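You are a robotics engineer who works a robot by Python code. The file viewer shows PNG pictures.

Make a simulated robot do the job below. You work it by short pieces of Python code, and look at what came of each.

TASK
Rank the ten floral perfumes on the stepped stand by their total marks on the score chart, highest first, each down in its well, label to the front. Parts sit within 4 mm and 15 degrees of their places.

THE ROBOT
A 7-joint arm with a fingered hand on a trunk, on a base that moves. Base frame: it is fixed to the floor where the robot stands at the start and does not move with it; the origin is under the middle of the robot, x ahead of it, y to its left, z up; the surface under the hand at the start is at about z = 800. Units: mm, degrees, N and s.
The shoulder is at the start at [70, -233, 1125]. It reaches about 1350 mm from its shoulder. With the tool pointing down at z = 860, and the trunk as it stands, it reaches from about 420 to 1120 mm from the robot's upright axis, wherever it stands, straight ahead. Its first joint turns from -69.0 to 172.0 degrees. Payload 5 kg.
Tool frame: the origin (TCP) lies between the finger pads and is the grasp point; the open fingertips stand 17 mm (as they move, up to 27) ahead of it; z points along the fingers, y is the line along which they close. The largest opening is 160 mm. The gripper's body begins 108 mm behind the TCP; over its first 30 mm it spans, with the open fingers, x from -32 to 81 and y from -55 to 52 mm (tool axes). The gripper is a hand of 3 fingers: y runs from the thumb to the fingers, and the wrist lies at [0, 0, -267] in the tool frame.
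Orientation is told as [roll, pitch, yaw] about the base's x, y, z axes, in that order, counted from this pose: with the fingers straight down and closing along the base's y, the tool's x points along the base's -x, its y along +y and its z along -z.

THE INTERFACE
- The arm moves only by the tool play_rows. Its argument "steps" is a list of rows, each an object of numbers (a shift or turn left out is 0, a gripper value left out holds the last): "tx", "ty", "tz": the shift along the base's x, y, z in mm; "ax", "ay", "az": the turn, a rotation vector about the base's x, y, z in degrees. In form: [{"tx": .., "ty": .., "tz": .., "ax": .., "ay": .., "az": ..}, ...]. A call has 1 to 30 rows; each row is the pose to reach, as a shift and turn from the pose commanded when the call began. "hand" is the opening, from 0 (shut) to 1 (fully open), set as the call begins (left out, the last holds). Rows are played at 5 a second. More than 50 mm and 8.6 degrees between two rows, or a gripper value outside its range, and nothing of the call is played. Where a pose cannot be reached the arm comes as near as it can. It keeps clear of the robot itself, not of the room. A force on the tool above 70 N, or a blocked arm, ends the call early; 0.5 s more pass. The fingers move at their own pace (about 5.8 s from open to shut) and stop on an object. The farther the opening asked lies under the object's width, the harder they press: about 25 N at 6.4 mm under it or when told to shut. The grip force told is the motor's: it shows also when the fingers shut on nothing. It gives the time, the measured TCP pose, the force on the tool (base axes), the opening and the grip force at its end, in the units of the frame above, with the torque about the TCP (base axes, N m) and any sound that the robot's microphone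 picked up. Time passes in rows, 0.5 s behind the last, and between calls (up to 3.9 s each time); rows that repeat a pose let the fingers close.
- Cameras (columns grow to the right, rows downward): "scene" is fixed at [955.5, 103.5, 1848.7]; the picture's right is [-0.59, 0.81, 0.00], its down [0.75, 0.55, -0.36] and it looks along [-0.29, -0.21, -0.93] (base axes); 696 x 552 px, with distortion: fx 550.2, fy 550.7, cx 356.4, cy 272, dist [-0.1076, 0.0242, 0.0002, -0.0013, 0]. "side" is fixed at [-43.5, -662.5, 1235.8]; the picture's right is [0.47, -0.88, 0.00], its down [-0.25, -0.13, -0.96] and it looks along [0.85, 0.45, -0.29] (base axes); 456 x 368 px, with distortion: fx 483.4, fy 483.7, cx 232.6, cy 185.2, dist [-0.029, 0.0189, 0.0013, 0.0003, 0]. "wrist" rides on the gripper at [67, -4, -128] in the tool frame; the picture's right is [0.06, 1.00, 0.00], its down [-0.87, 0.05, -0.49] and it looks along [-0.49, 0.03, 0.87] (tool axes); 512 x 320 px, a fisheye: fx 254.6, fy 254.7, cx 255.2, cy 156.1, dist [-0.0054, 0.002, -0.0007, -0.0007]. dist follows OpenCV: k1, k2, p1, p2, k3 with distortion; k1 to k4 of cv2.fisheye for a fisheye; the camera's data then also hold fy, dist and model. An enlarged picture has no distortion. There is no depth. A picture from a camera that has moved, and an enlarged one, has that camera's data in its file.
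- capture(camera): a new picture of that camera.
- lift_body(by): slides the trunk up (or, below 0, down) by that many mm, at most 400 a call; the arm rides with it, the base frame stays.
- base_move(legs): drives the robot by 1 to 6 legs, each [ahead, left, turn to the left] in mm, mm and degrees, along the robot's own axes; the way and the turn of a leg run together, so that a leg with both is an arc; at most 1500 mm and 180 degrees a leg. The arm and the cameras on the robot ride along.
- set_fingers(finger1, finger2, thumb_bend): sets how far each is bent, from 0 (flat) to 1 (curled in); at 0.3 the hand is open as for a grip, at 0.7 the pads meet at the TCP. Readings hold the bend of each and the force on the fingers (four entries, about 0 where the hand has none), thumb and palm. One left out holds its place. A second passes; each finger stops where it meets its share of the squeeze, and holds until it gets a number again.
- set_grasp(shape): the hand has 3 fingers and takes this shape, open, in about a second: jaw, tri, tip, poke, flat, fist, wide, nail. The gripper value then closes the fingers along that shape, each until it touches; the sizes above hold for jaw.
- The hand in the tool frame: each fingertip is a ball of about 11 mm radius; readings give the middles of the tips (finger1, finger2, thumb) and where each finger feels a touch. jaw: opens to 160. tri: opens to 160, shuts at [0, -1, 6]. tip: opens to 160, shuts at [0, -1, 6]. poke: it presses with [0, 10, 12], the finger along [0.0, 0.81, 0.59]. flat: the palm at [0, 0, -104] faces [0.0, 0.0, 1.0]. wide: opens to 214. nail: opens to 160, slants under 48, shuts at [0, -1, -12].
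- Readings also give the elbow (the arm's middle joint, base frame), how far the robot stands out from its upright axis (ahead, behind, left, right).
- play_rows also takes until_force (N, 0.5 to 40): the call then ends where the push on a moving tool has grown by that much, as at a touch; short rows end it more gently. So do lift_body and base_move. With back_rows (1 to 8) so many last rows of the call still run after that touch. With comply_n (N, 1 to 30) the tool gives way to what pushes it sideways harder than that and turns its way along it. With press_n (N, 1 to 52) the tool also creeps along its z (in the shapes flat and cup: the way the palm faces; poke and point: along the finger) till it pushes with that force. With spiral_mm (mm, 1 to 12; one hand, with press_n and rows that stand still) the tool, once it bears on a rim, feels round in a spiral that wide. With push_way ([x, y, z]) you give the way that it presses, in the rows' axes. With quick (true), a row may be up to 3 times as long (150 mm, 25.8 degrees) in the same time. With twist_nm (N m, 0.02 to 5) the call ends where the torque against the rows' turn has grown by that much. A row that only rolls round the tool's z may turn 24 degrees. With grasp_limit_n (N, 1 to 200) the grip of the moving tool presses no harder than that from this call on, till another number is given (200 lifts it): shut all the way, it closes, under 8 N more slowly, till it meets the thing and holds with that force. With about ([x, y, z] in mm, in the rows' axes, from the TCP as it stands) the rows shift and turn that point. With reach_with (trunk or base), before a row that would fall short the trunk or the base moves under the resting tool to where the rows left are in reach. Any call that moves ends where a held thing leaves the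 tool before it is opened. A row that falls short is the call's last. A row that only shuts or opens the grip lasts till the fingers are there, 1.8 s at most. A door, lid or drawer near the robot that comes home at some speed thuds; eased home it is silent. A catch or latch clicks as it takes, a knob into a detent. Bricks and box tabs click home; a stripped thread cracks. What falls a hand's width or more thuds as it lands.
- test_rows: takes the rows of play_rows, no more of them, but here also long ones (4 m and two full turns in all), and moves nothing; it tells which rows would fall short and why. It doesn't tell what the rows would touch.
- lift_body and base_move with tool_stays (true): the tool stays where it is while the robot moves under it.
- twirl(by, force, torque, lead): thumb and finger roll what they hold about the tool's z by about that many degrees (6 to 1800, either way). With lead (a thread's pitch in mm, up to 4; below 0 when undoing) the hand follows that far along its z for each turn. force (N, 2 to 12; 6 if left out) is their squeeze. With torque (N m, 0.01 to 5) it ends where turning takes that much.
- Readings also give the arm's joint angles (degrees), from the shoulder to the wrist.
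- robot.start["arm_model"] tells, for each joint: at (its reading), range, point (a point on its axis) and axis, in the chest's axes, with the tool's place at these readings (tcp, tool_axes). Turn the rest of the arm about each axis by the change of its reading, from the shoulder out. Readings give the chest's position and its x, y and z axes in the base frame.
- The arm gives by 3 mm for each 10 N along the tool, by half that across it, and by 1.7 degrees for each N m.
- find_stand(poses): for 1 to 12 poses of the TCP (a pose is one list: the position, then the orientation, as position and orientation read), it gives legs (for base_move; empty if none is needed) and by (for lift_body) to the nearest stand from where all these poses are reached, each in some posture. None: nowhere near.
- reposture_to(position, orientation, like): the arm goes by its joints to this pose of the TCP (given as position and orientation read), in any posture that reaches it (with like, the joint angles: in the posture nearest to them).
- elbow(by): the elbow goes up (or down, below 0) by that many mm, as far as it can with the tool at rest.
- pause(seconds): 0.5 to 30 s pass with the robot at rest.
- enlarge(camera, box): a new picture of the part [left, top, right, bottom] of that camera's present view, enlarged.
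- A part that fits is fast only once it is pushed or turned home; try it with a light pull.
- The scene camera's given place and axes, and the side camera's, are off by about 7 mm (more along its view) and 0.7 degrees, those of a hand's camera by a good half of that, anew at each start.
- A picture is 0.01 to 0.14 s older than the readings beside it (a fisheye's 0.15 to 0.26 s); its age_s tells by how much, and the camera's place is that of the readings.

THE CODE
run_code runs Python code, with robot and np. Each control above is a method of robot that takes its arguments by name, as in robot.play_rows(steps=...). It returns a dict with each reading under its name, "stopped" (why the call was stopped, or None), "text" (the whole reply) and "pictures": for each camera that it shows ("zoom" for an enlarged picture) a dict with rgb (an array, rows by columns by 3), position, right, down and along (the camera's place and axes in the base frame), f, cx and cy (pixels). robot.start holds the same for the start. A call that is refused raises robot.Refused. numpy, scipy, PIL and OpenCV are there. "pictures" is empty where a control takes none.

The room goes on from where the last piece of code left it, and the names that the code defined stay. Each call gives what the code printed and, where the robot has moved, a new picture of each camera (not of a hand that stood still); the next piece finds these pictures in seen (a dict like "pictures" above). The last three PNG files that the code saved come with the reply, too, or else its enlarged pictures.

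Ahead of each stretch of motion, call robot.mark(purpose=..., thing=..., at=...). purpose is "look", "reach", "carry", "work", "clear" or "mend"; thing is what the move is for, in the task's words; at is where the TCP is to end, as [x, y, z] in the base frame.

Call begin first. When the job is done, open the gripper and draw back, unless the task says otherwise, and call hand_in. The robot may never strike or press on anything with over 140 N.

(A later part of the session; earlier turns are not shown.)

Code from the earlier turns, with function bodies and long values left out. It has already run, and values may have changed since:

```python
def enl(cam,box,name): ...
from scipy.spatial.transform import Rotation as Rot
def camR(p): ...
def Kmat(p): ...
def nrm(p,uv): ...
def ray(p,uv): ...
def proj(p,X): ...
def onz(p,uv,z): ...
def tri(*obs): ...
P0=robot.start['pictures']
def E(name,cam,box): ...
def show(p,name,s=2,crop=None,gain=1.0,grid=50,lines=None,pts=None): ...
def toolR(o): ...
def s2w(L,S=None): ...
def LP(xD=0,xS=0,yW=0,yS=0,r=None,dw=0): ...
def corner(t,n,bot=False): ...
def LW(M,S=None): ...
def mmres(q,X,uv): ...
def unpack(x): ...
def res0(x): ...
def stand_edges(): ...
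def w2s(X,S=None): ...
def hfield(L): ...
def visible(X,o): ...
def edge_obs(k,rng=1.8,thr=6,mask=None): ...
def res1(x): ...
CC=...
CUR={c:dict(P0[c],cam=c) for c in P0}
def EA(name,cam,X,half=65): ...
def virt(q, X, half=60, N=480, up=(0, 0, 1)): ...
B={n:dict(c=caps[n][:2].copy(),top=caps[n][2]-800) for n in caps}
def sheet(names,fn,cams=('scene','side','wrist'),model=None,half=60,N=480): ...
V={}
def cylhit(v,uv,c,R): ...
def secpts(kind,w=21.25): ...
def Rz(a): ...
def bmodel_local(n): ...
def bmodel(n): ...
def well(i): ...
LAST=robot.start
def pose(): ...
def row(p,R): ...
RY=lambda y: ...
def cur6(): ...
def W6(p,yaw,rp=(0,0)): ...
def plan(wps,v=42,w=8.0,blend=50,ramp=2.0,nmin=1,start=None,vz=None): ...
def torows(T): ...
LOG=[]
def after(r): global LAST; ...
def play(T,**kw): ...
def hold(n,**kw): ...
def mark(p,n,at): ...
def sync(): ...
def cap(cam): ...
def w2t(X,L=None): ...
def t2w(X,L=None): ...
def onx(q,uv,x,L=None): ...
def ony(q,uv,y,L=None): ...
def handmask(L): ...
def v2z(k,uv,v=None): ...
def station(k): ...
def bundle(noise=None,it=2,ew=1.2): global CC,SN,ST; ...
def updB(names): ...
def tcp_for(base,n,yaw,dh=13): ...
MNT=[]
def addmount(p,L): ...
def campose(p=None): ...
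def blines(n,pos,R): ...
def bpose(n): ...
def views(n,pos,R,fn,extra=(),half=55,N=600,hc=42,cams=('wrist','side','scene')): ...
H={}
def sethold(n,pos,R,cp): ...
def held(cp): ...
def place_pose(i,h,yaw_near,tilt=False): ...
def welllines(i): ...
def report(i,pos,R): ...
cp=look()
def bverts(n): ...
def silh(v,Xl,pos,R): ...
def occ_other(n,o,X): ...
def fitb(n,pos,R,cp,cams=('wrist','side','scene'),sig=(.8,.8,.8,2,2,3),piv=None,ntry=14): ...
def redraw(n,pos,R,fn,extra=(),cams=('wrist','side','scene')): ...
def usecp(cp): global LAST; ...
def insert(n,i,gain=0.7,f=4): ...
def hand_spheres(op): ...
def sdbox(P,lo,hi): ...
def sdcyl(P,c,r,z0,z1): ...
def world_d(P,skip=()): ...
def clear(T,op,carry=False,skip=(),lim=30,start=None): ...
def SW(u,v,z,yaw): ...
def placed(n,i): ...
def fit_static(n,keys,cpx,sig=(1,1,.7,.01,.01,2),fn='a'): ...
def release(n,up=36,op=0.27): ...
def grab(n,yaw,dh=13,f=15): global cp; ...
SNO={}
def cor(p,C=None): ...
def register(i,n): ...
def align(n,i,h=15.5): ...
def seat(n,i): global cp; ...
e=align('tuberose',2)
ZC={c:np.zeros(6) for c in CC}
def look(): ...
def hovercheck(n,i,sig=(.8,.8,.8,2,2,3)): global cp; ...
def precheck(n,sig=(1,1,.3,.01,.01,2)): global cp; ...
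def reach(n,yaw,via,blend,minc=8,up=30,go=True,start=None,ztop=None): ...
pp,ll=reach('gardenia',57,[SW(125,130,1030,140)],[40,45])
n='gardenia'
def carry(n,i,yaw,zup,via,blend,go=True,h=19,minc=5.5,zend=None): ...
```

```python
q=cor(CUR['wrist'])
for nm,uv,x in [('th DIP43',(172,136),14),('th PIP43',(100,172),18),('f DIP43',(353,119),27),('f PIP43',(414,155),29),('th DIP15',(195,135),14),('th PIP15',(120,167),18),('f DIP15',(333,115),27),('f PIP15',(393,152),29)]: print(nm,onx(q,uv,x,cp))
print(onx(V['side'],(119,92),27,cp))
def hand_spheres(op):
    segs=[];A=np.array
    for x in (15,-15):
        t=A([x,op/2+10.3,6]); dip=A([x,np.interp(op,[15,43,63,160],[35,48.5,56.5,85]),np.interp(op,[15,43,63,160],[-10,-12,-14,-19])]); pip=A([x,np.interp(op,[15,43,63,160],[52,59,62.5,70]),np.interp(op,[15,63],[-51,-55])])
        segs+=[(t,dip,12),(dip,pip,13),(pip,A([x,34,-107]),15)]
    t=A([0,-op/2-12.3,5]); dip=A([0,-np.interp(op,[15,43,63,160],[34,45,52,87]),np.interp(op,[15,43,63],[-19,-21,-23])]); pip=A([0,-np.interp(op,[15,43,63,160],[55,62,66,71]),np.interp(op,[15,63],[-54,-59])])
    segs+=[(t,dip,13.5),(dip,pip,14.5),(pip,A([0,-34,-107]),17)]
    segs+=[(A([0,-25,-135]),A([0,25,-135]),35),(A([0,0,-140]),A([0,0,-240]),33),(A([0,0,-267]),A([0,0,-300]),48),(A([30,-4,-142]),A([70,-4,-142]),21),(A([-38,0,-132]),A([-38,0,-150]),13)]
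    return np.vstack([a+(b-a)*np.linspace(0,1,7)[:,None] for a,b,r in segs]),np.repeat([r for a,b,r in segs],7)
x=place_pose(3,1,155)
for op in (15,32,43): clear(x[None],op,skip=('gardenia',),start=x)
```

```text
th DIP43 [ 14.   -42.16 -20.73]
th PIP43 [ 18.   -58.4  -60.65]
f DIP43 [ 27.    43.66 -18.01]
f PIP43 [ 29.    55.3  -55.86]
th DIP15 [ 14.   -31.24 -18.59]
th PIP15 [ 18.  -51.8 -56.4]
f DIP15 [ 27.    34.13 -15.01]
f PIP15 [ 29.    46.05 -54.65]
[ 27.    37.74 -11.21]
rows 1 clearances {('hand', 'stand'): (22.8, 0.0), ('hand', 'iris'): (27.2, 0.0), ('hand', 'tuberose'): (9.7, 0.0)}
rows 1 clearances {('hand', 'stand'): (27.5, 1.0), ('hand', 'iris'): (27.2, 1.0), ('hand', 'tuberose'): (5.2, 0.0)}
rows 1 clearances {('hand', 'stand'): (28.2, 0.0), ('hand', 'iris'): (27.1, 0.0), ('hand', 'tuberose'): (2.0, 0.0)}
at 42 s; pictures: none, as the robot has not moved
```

```python
H['p']=np.array([0.3,2.7,77.6])
carry('gardenia',3,155,1000,[SW(75,150,1020,140),SW(80,-41,1025,155)],[70,60,40,25])
```

```text
rows 22 clearances {('hand', 'iris'): (27.2, 21.0), ('hand', 'neroli'): (22.5, 0.0), ('hand', 'tuberose'): (17.9, 22.0), ('bottle', 'stand'): (6.6, 22.0), ('bottle', 'chart'): (29.9, 0.25), ('bottle', 'iris'): (22.9, 22.0)}
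every row is in reach
{'t': 46.4, 'stopped': None, 'position': [590.3, -419.7, 986.2], 'orientation': [0.0, -0.1, 154.5], 'force': [-0.5, -0.1, -0.7], 'wrist_torque': [0.03, -0.04, 0.0], 'grip_width': 15.8, 'grip_force': 15.4, 'finger forces': [6.6, 6.7, 0.0, 0.0, 13.1, 0.1], 'fingertips': [[15.1, 17.4, 5.5], [-15.2, 16.3, 6.0], [0.2, -19.0, 4.0]], 'joint angles': [151.5, 56.3, -140.6, 123.1, -78.0, 27.1, -99.3]}
{'touch': [[10.5, 12.0, 3.0], [-10.1, 11.0, 2.7], [0.8, -9.8, 1.5]], "joints allow a turn about the tool's z of": [270.0, -70.0]}
tcp [ 590.69 -419.08  986.11] [ -0.01  -0.01 154.56] cam-read [ 0.71  1.13 -0.16]
register 53 [ 1.17  0.01 -0.66  0.14 -0.2  -0.09]
fit change [ 0.13  1.05 -0.89  1.06  0.52  0.  ] score 0.6 [48, 130, 68]
in hand [-1.25  0.74 78.47] label 179.68027709993908 axis [0.019, 0.011, -1.0]
bottom vs well (back,left,up) [-1.68 -1.01 19.61] yaw err 0.02318480583164728 tilt [ 1.13 -0.41]
at 46 s; pictures: scene, wrist, side, a.png
```

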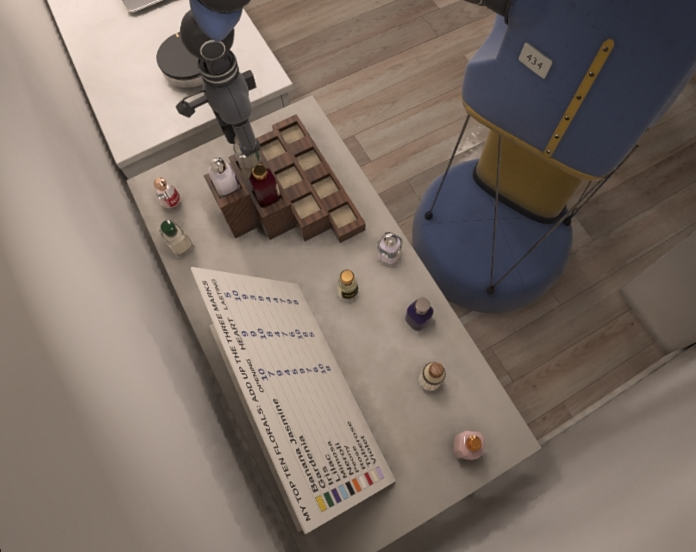

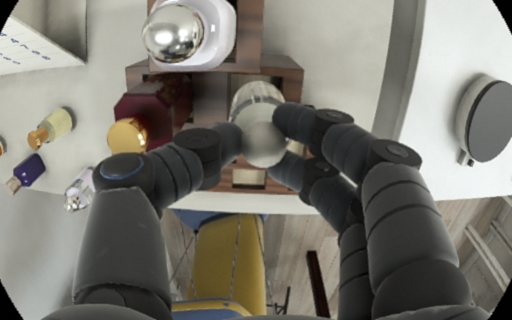

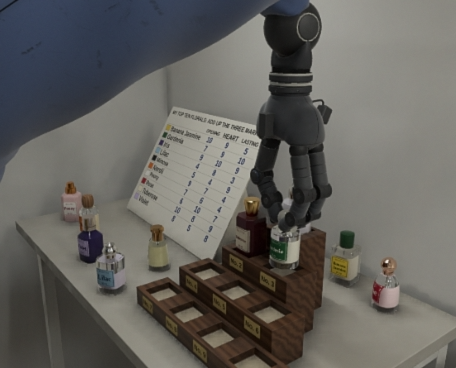

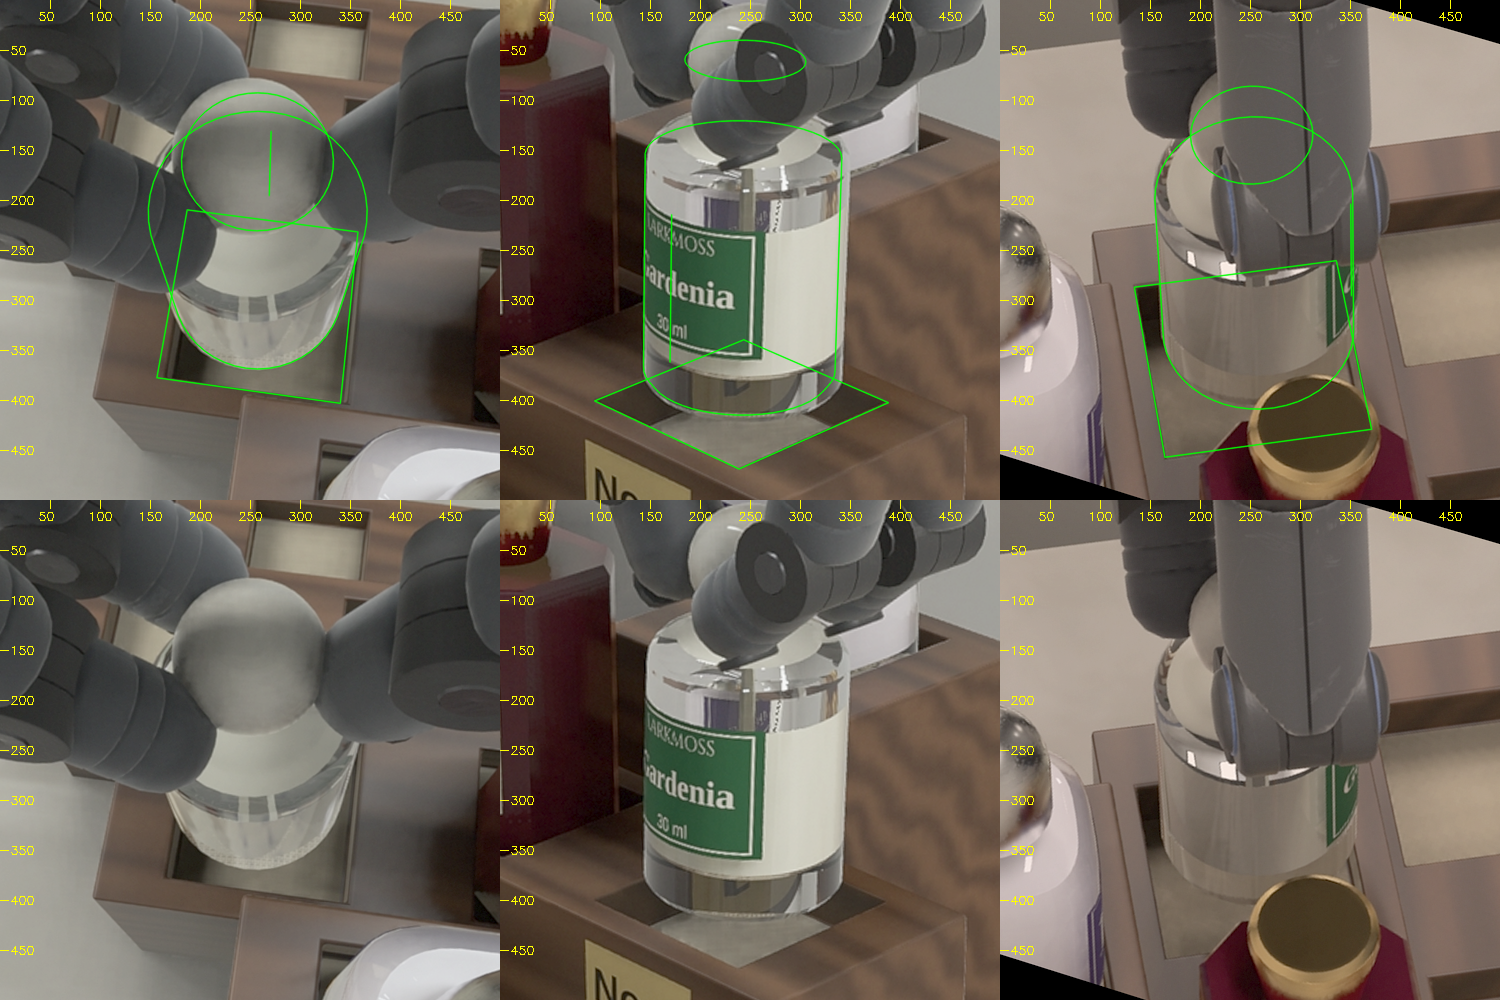

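```python
def bverts(n):
    b=B[n]; P=secpts(b['kind'],21.85 if b['kind']=='r' and n!='rose' else 21.6)[:-1]; ts=0.76 if n=='mimosa' else 1
    return np.vstack([np.c_[P*s,np.full(len(P),z)] for s,z in ((.93,0),(1,2),(ts,b['sh']-3))])
hovercheck('gardenia',3,sig=(.6,.6,.6,1,1,1))
e=align('gardenia',3)
if e<1.8: seat('gardenia',3)
```

```text
tcp [ 590.39 -420.15  986.78] [  0.21  -0.05 154.63] cam-read [ 0.62  1.58 -0.74]
register 67 [ 1.26  0.08 -1.05  0.13 -0.34 -0.06]
fit change [-0.49 -0.27 -0.39 -0.    0.12 -0.  ] score 0.65 [48, 131, 70]
in hand [-1.72  1.26 78.87] label 179.68120990808467 axis [0.021, 0.01, -1.0]
bottom vs well (back,left,up) [-1.98 -2.1  19.58] yaw err 0.11672177153491248 tilt [ 1.23 -0.25]
{'t': 47.5, 'stopped': None, 'position': [592.0, -417.3, 982.4], 'orientation': [0.3, 1.2, 154.6], 'force': [0.4, 0.0, -1.9], 'wrist_torque': [-0.02, 0.01, -0.02], 'grip_width': 15.8, 'grip_force': 15.5, 'finger forces': [6.7, 6.6, 0.0, 0.0, 13.3, 0.0], 'fingertips': [[15.1, 17.4, 5.5], [-15.2, 16.3, 6.0], [0.2, -19.0, 4.0]], 'joint angles': [151.0, 56.1, -140.3, 123.9, -77.6, 25.6, -98.2]}
{'touch': [[10.1, 11.4, 3.5], [-9.9, 10.9, 2.8], [0.1, -11.0, 1.8]], "joints allow a turn about the tool's z of": [270.0, -70.0]}
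tcp [ 592.57 -416.62  981.64] [  0.3    1.21 154.59] cam-read [ 1.04  1.23 -1.38]
register 60 [ 1.02  0.44 -1.19  0.28 -0.26 -0.04]
fit change [-0.12 -0.85  0.23  0.53 -0.17 -0.  ] score 0.67 [48, 131, 59]
in hand [-1.55  1.35 78.64] label 179.67819085102272 axis [0.022, 0.02, -1.0]
bottom vs well (back,left,up) [-0.29  1.01 15.26] yaw err 0.0618673342493139 tilt [ 0.3  -0.55]
{'t': 49.4, 'stopped': "stopped in row 7: the force on the tool changed by as much as was asked; the commanded pose now lies on the row's line, as far along as the tool got", 'position': [592.9, -416.9, 967.4], 'orientation': [0.3, 1.2, 154.6], 'force': [0.3, 0.7, -0.4], 'wrist_torque': [0.05, 0.04, 0.02], 'grip_width': 15.9, 'grip_force': 15.2, 'finger forces': [6.7, 7.3, 0.1, 0.0, 13.2, 0.0], 'fingertips': [[15.1, 17.4, 5.5], [-15.2, 16.3, 6.0], [0.2, -19.0, 4.0]], 'joint angles': [150.3, 56.2, -141.2, 124.2, -76.4, 24.5, -97.8]}
{'touch': [[9.7, 12.6, 2.8], [-10.7, 11.2, 4.5], [0.0, -10.0, 2.3]], "joints allow a turn about the tool's z of": [270.0, -70.0], 'stopped in row 7': "the force on the tool changed by as much as was asked; the commanded pose now lies on the row's line, as far along as the tool got"}
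bottom above floor 0.05535888130202693
tcp [ 593.39 -416.59  966.85] [  0.29   1.22 154.61] cam-read [ 0.89  0.56 -0.99]
bottom vs well (back,left,up) [ 0.96  2.76 -0.49] yaw err 0.00362867758116181 tilt [ 0.04 -0.83]
at 49 s; pictures: scene, wrist, side, a.png, b.png
```

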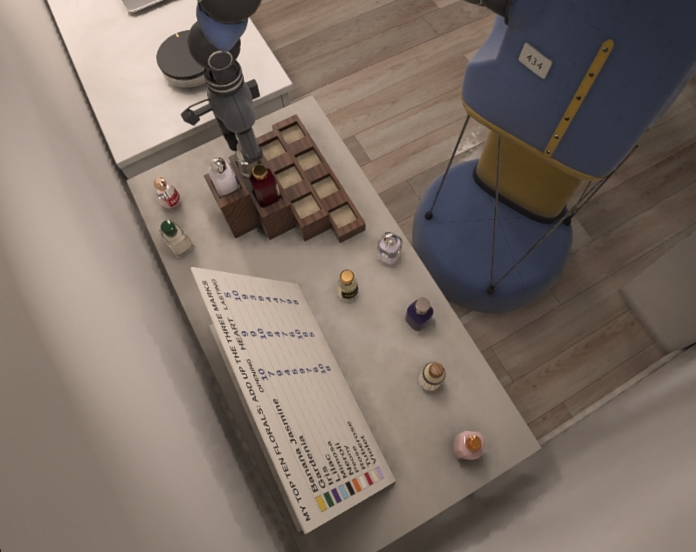

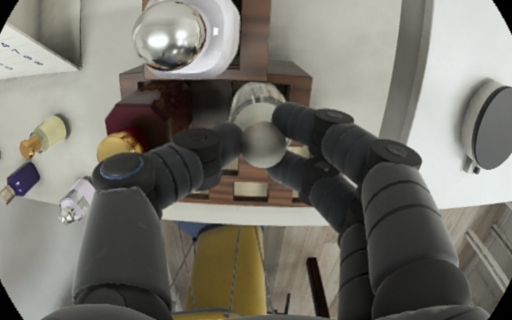

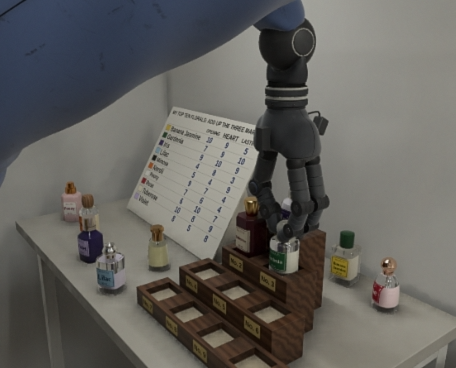

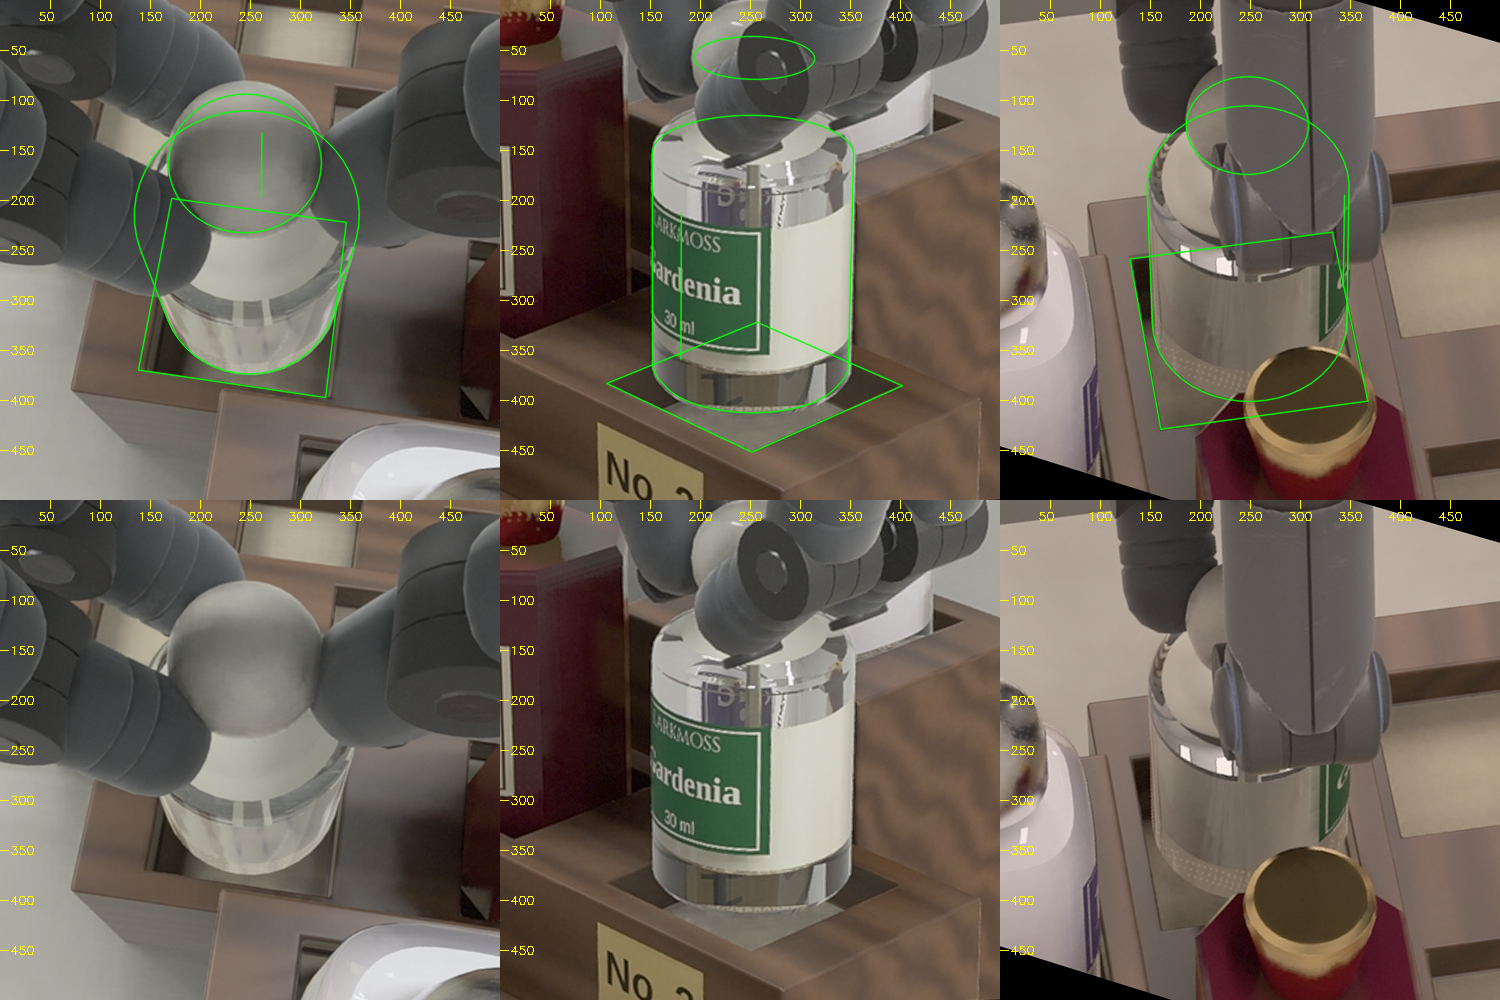

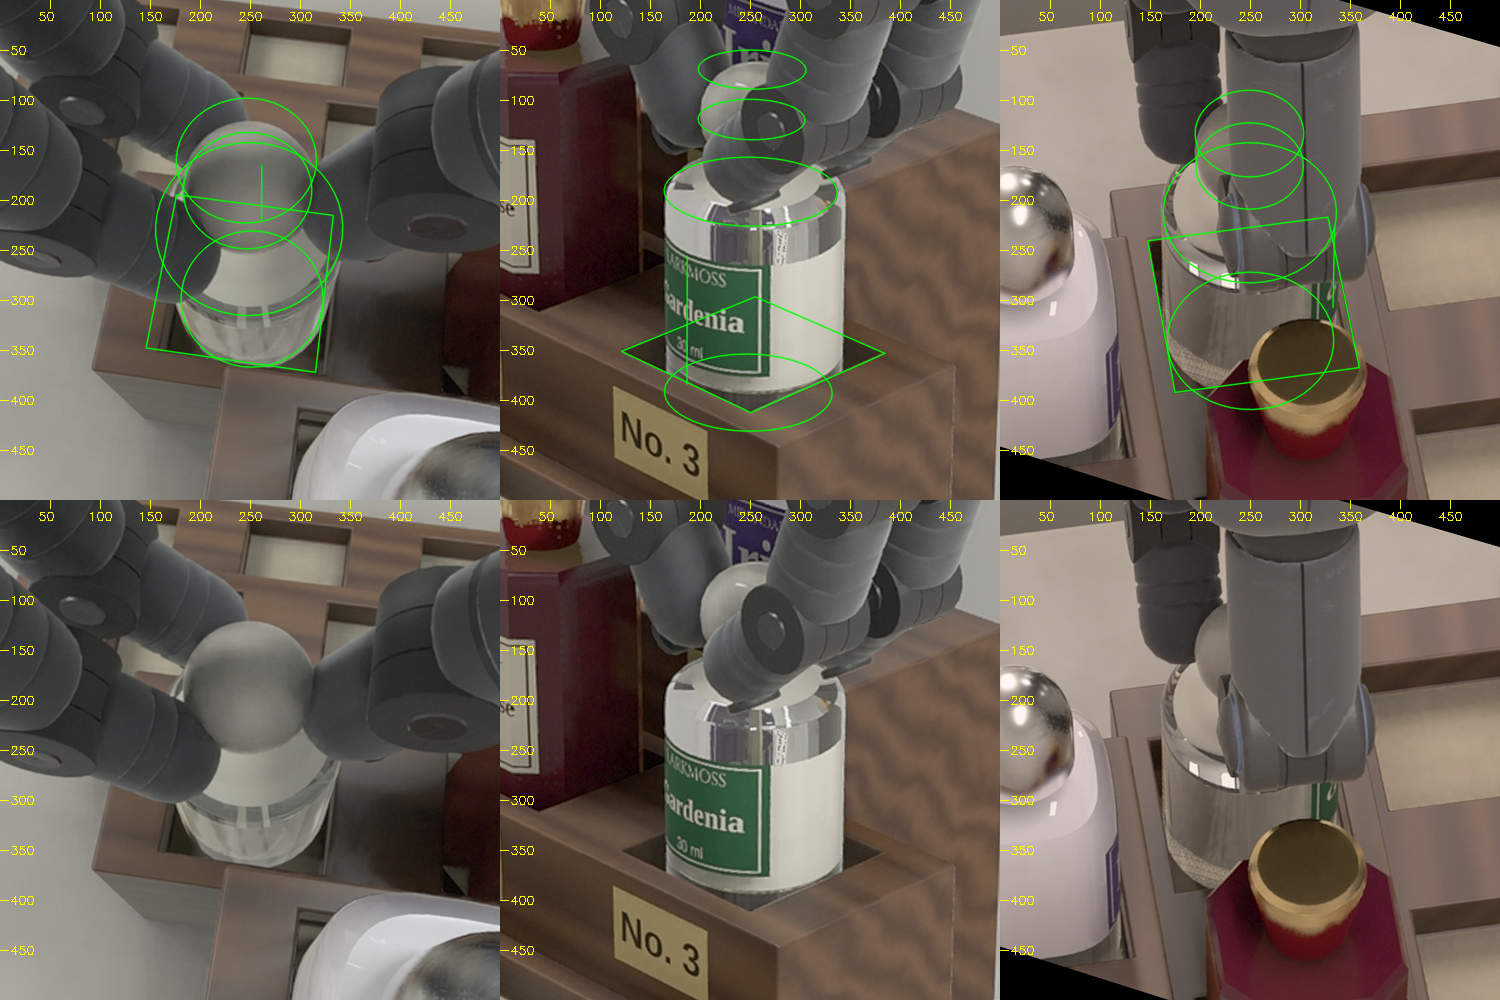

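```python
def reach(n,yaw,via,blend,minc=8,up=30,go=True,start=None,ztop=None,**kw):
    g=tcp_for(bpose(n)[0],n,yaw)
    T=plan(list(via)+[W6(np.r_[g[:2],ztop or g[2]+85],yaw),W6(g+[0,0,up],yaw)],blend=blend,ramp=2.5,start=start,w=8.3); b=clear(T,43,start=start)
    if not go: return T
    assert min(v[0] for v in b.values())>minc
    t=robot.test_rows(steps=torows(T[:30]))['text']; assert t.startswith('every row'),t
    mark('reach',n,g); play(T,hand=0.27,**kw); return precheck(n)
placed('gardenia',3); release('gardenia',up=40,op=0.2)
T=reach('banana',-15,[SW(175,-45,1062,115),SW(300,-20,1062,20)],[25,40,30],ztop=1015,go=False)
```

```text
{'t': 51.9, 'stopped': None, 'position': [591.4, -417.4, 1007.7], 'orientation': [0.2, 1.2, 154.6], 'force': [-1.0, -0.3, -0.1], 'wrist_torque': [0.01, -0.03, 0.02], 'grip_width': 32.6, 'grip_force': 0.0, 'finger forces': [0.1, 0.1, 0.0, 0.0, 0.0, 0.0], 'fingertips': [[14.9, 27.1, 6.5], [-15.4, 26.0, 6.3], [0.3, -27.8, 4.4]], 'joint angles': [152.8, 55.6, -139.5, 123.0, -79.3, 27.9, -99.2]}
{"joints allow a turn about the tool's z of": [270.0, -70.0]}
rows 25 clearances {('hand', 'wall'): (18.8, 25.0), ('hand', 'iris'): (16.9, 4.25), ('hand', 'gardenia'): (18.6, 0.0), ('hand', 'banana'): (13.7, 25.0), ('hand', 'tuberose'): (18.1, 0.0)}
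at 52 s; pictures: scene, wrist, side
```

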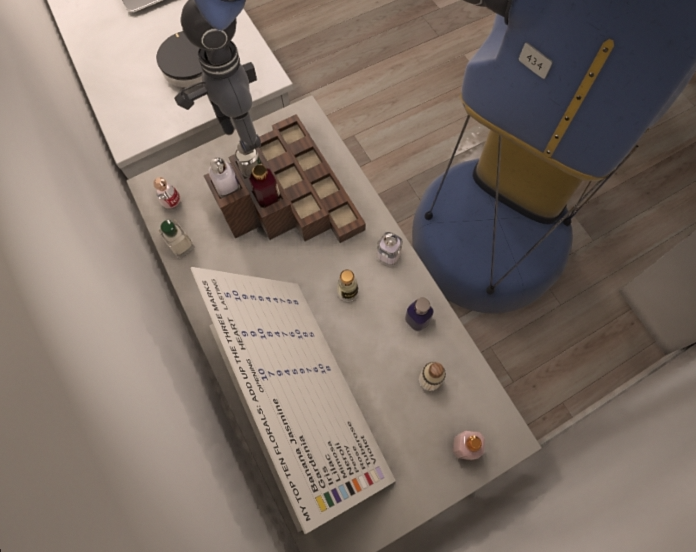

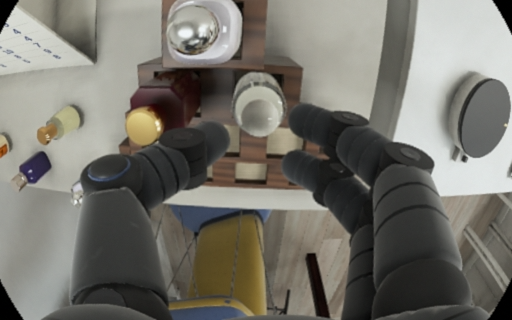

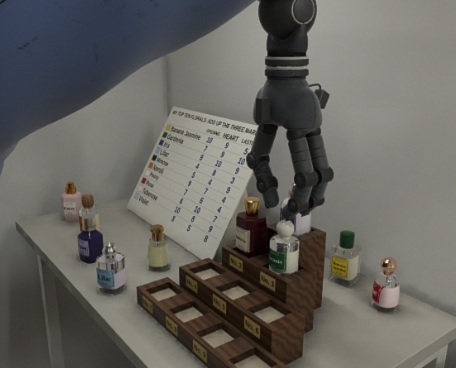

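```python
def plane2(p,uv):
    o,d=ray(p,uv); nn=np.array([-d[1],d[0]]); nn/=np.linalg.norm(nn); return nn,nn@o[:2]
q0=cor(dict(P0['wrist'],cam='wrist')); show(q0,'a',4,crop=(240,200,400,320),gain=1.0,grid=20)
p=E('corner','side',[130,0,205,110]); show(p,'b',2,gain=1.3)
sc=cor(CUR['scene']); qw=cor(cap('wrist'))
X,e=tri((sc,(293,86)),(qw,(413,207))); print('counter corner',w2s(X),e)
print([w2s(onz(sc,u,X[2])) for u in [(120,165),(58,5)]])
A=[plane2(q0,(297,290)),plane2(cor(CUR['side']),(166,50))]
print(w2s(np.r_[np.linalg.solve([a[0] for a in A],[a[1] for a in A]),800]))
```

```text
counter corner [ -22.51 -275.03   39.28] [38.7, 38.7]
[array([ 397.04, -227.4 ,   39.28]), array([ 381.89, -787.49,   39.28])]
[424.48 775.62   1.24]
at 52 s; pictures: a.png, b.png
```

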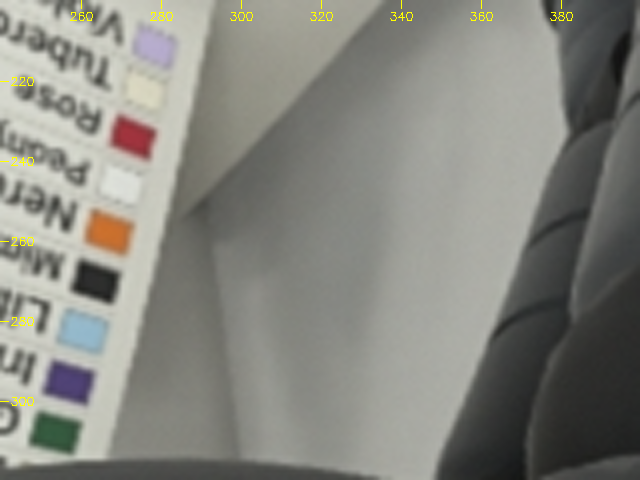

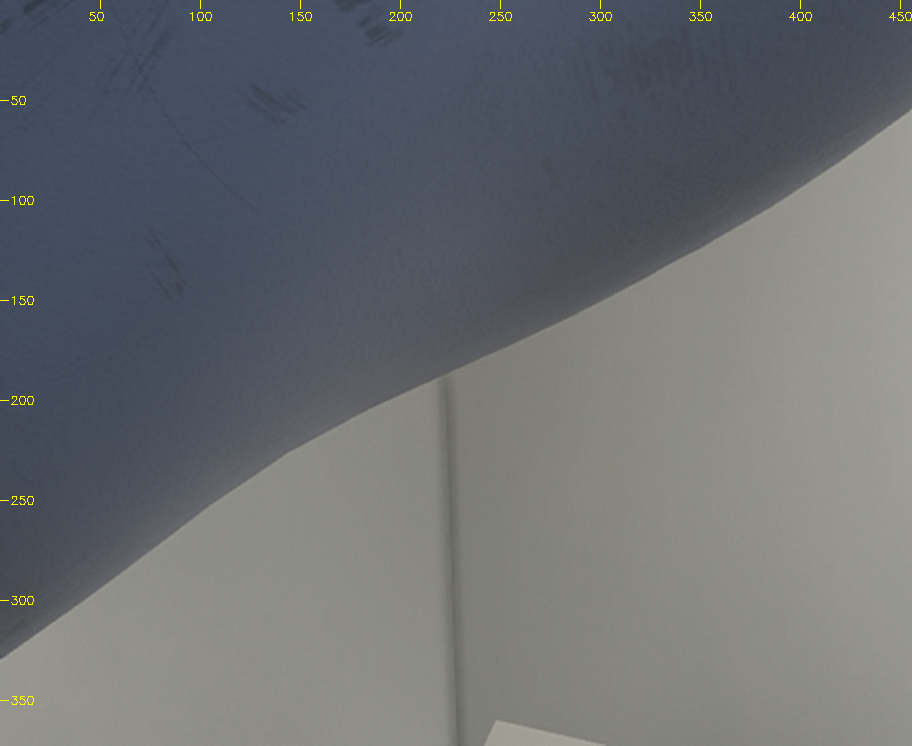

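```python
AM=robot.start['arm_model']
def fk(L):
    q=np.radians(np.array(L['joint angles'])-AM['at']); P=np.array(AM['point']+[AM['tcp']],float); A=np.array(AM['axis'],float)
    for j in range(7):
        R=Rot.from_rotvec(A[j]*q[j]).as_matrix(); P[j+1:]=(P[j+1:]-P[j])@R.T+P[j]; A[j+1:]=A[j+1:]@R.T
    return P@np.array(L['chest axes'])+L['chest position']
for L in (LOG[3],LOG[8],LOG[-1]): print(w2s(fk(L))[3:],w2s(L['position']))
```

```text
[[ -10.87 -378.44  624.11]
 [ 164.72    7.59  585.35]
 [ 211.3    -4.65  504.34]
 [ 211.88   -4.53  449.34]
 [ 214.26   -4.04  237.64]] [219.37  -4.2  231.34]
[[  88.16 -257.77  565.01]
 [ 261.91  114.11  451.6 ]
 [ 298.2   106.43  364.96]
 [ 298.6   106.49  309.96]
 [ 300.25  106.83   98.25]] [305.42 108.72  94.54]
[[ -42.06 -426.43  612.37]
 [  97.02  -27.09  562.06]
 [ 142.63  -34.75  479.95]
 [ 144.05  -35.03  424.96]
 [ 149.56  -36.13  213.33]] [154.51 -36.42 208.94]
at 52 s; pictures: none, as the robot has not moved
```

```python
pp,ll=reach('banana',-15,[SW(175,-45,1064,115),SW(295,-20,1064,18)],[25,40,30],ztop=1005)
```

```text
rows 25 clearances {('hand', 'wall'): (18.8, 25.0), ('hand', 'iris'): (17.7, 4.25), ('hand', 'gardenia'): (18.6, 0.0), ('hand', 'banana'): (13.7, 25.0), ('hand', 'tuberose'): (18.1, 0.0)}
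{'t': 57.3, 'stopped': None, 'position': [787.5, -469.2, 917.1], 'orientation': [0.3, 0.0, -15.0], 'force': [0.0, -0.1, -0.4], 'wrist_torque': [0.01, 0.01, -0.02], 'grip_width': 44.4, 'grip_force': 0.1, 'finger forces': [0.0, 0.0, 0.1, 0.0, 0.1, 0.1], 'fingertips': [[15.6, 31.9, 6.1], [-15.4, 32.2, 4.9], [0.0, -33.9, 4.7]], 'joint angles': [130.5, 47.8, -135.5, 94.4, -74.6, 24.7, 54.3]}
{"joints allow a turn about the tool's z of": [120.0, -230.0]}
tcp [ 786.85 -469.11  917.1 ] [  0.3    0.09 -14.97] cam-read [-1.18  0.15  0.01]
fit change [ 1.43  0.19  0.06 -0.   -0.    1.2 ] score 0.66 [55]
banana [ 789.44 -468.18  799.86] 166.20427314060055 cap in tool [-2.31  1.4  33.25]
at 57 s; pictures: scene, wrist, side, a.png
```

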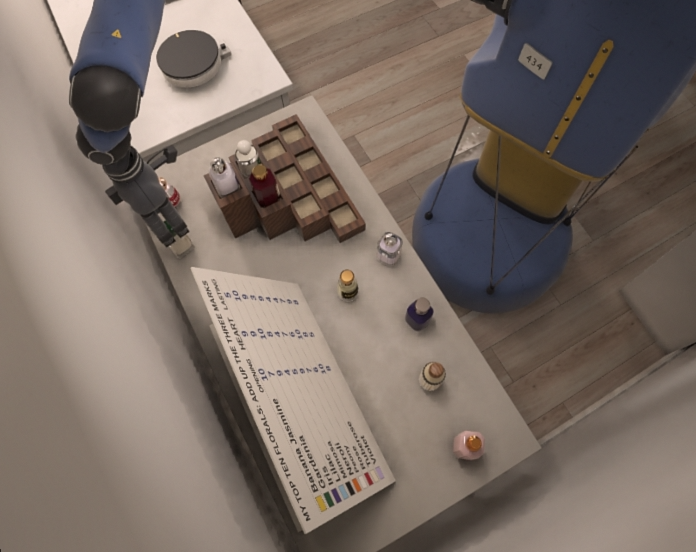

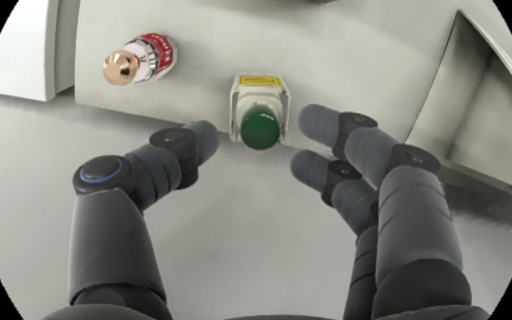

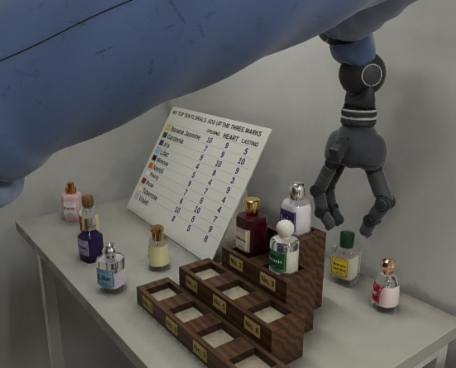

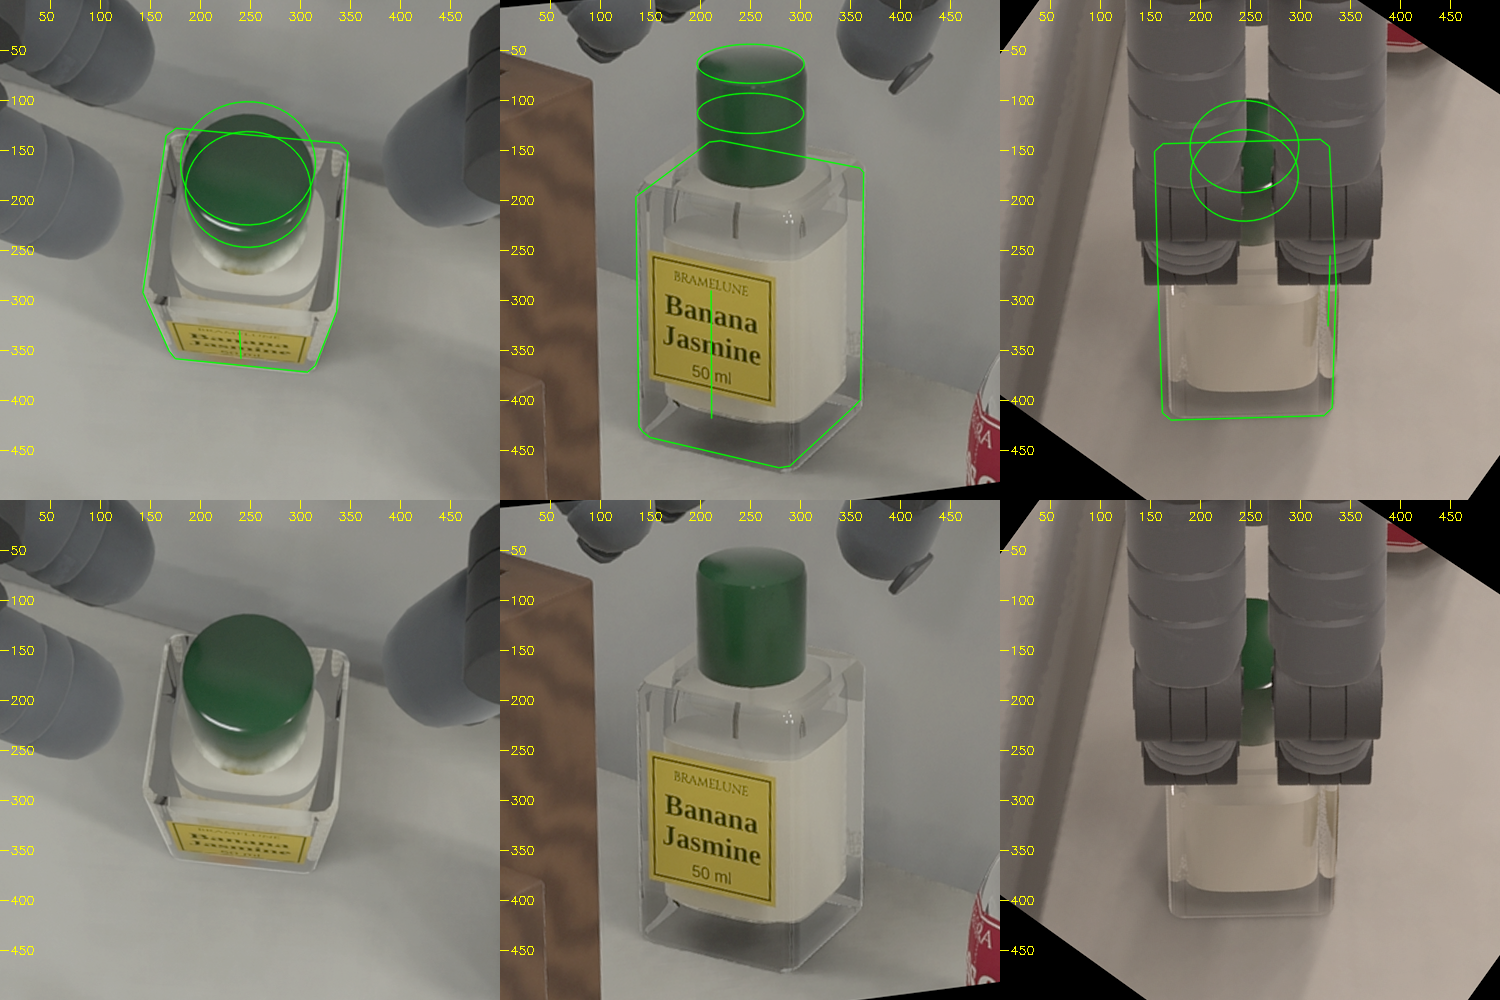

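```python
n='banana'; B[n].update(c=np.array([788.0,-468.0]),top=96.3,lab=165.7)
grab(n,-14.5,dh=12)
views(n,*held(cp),'a',N=500)
T=carry(n,4,-25,1110,[SW(215,70,1110,-22)],[90,60,60],go=False,zend=1100)
```

```text
{'t': 58.6, 'stopped': None, 'position': [788.6, -472.6, 890.6], 'orientation': [0.0, -0.2, -15.1], 'force': [-0.3, 0.3, 0.2], 'wrist_torque': [0.0, 0.0, -0.05], 'grip_width': 44.4, 'grip_force': 0.0, 'finger forces': [0.0, 0.0, 0.0, 0.1, 0.0, 0.0], 'fingertips': [[15.6, 31.9, 6.1], [-15.4, 32.2, 4.9], [0.0, -33.9, 4.7]], 'joint angles': [128.5, 48.4, -135.3, 94.9, -73.2, 22.6, 55.0]}
{"joints allow a turn about the tool's z of": [120.0, -230.0]}
{'t': 61.3, 'stopped': None, 'position': [788.8, -472.2, 890.6], 'orientation': [0.0, -0.2, -15.1], 'force': [-0.1, 0.1, -0.6], 'wrist_torque': [0.02, -0.02, -0.03], 'grip_width': 19.0, 'grip_force': 11.0, 'finger forces': [4.1, 3.4, 0.0, 0.0, 7.9, 0.0], 'fingertips': [[14.3, 20.2, 6.4], [-14.5, 17.3, 6.4], [-0.7, -19.1, 3.7]], 'joint angles': [128.5, 48.4, -135.3, 94.9, -73.2, 22.6, 55.0]}
{'mean force': [0.02, 0.07, -0.2], 'touch': [[8.8, 14.8, 5.5], [-8.8, 11.1, 5.7], [0.9, -9.9, 4.0]], "joints allow a turn about the tool's z of": [120.0, -230.0]}
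tcp [ 789.   -471.94  891.18] [  0.01  -0.22 -15.06] cam-read [0.37 0.47 1.06]
in hand [ 2.34  3.53 91.37] label -0.7624961164002275 axis [-0.004, 0.0, -1.0]
rows 17 clearances {('hand', 'wall'): (17.2, 3.75), ('hand', 'tuberose'): (25.0, 16.75), ('bottle', 'stand'): (6.6, 17.0), ('bottle', 'iris'): (21.0, 8.75), ('bottle', 'tuberose'): (15.5, 12.5)}
every row is in reach
at 61 s; pictures: scene, wrist, side, a.png
```

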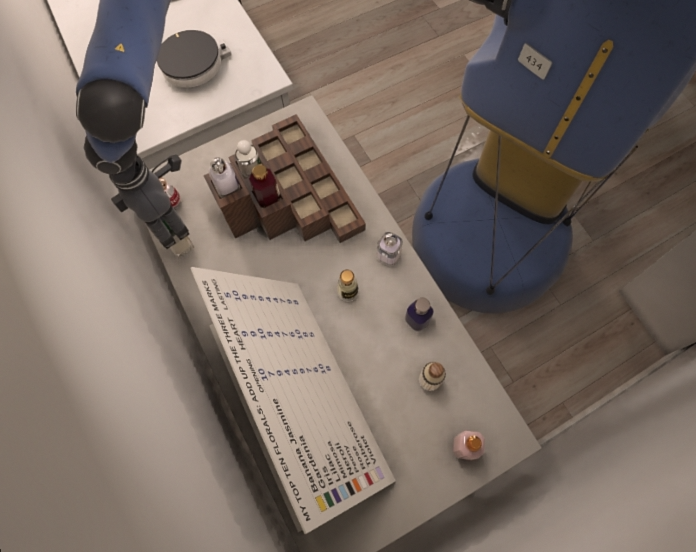

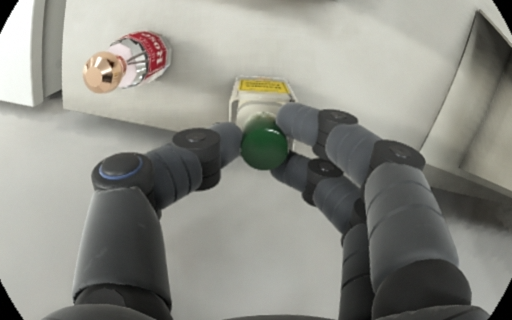

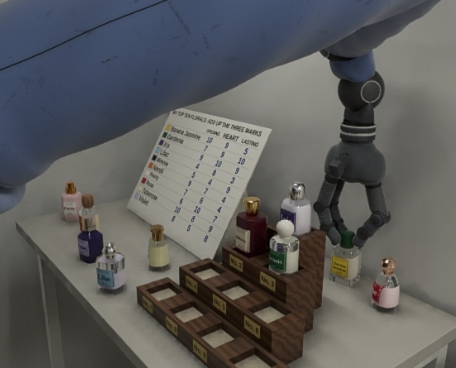

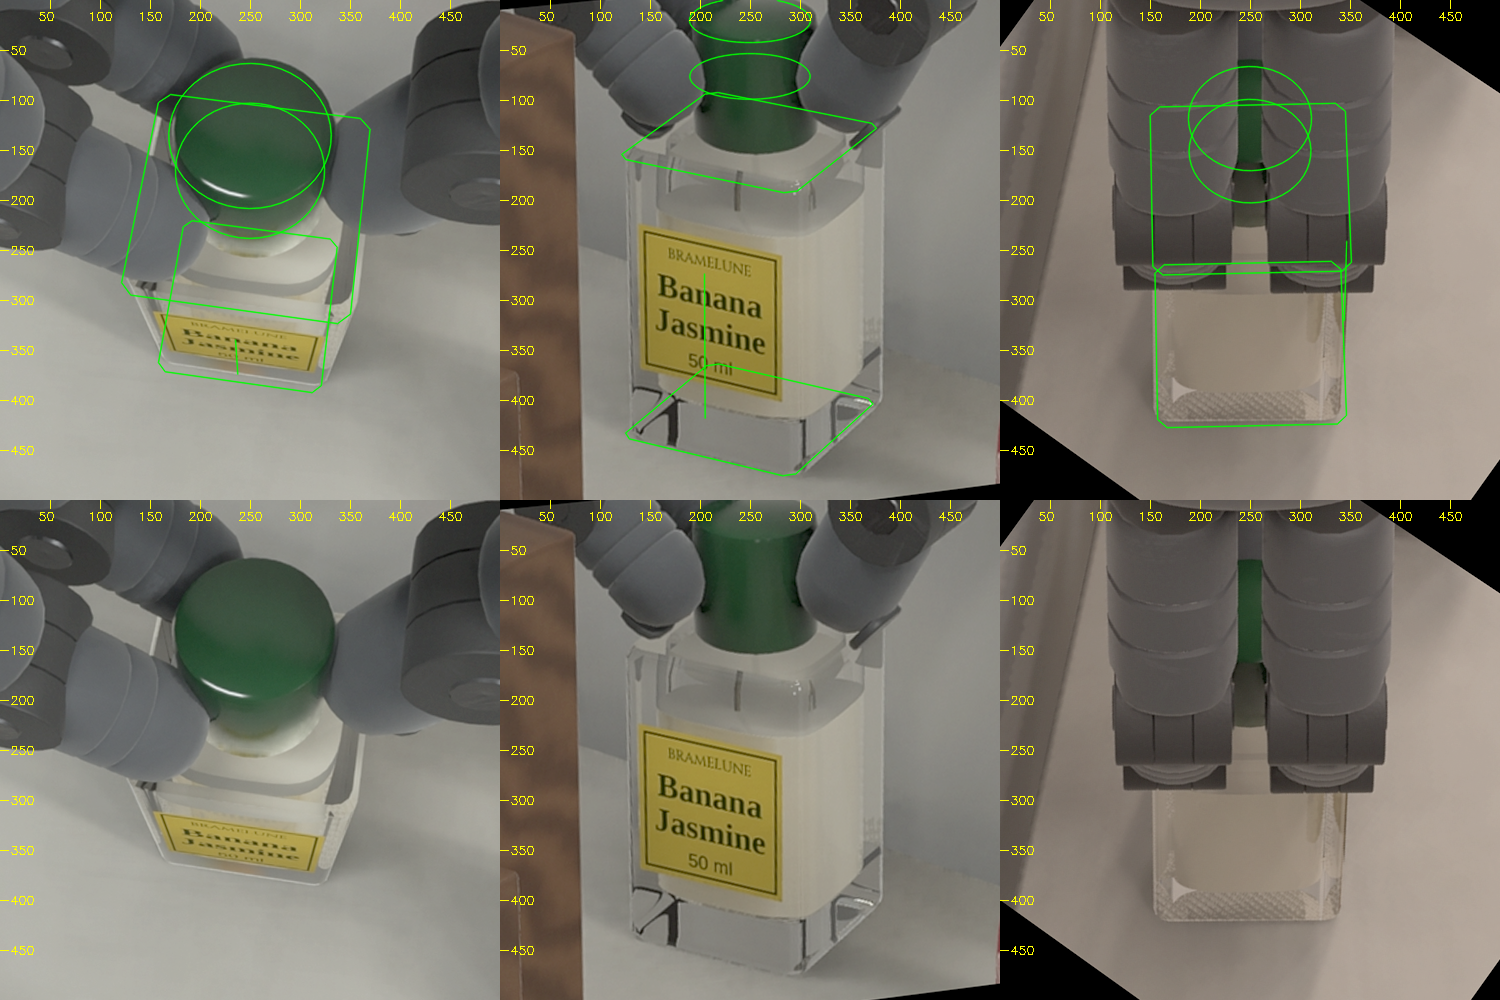

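```python
p,R=fitb(n,*held(cp),cp); sethold(n,p,R,cp)
carry(n,4,-25,1115,[SW(210,80,1115,-22)],[100,60,60],zend=1100)
```

```text
fit change [ 0.51 -0.73 -1.09 -0.73 -0.71 -0.27] score 0.52 [58, 159, 77]
in hand [ 0.38  2.21 92.46] label -0.49696470480362454 axis [0.012, 0.009, -1.0]
rows 17 clearances {('hand', 'wall'): (17.2, 3.75), ('hand', 'tuberose'): (26.9, 17.0), ('bottle', 'stand'): (6.2, 17.0), ('bottle', 'iris'): (26.3, 8.75), ('bottle', 'tuberose'): (15.9, 13.5)}
every row is in reach
{'t': 65.1, 'stopped': None, 'position': [583.5, -288.5, 967.0], 'orientation': [-0.4, 0.0, -25.3], 'force': [0.1, -0.7, -2.9], 'wrist_torque': [0.0, -0.01, 0.0], 'grip_width': 17.7, 'grip_force': 14.9, 'finger forces': [6.3, 5.3, 0.0, 0.1, 12.2, 0.1], 'fingertips': [[15.1, 19.0, 6.6], [-14.5, 17.3, 6.4], [-0.7, -19.1, 3.7]], 'joint angles': [141.3, 47.9, -128.2, 128.5, -72.7, 26.6, 98.6]}
{'touch': [[8.6, 13.2, 6.2], [-9.3, 11.9, 6.3], [1.1, -9.4, 3.6]], "joints allow a turn about the tool's z of": [70.0, -270.0]}
tcp [ 583.55 -288.58  966.94] [ -0.29   0.09 -25.32] cam-read [ 0.09 -0.14 -0.12]
register 146 [ 0.13  0.05 -0.83 -0.03 -0.05  0.02]
fit change [ 0.1  -0.3  -0.27 -0.25  0.31 -2.17] score 0.66 [61, 162, 94]
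in hand [ 0.46  1.44 92.73] label 1.6684711404743657 axis [0.008, 0.016, -1.0]
bottom vs well (back,left,up) [-1.42 -0.46 21.43] yaw err -1.8856528482843942 tilt [-0.26  1.08]
at 65 s; pictures: scene, wrist, side, a.png
```

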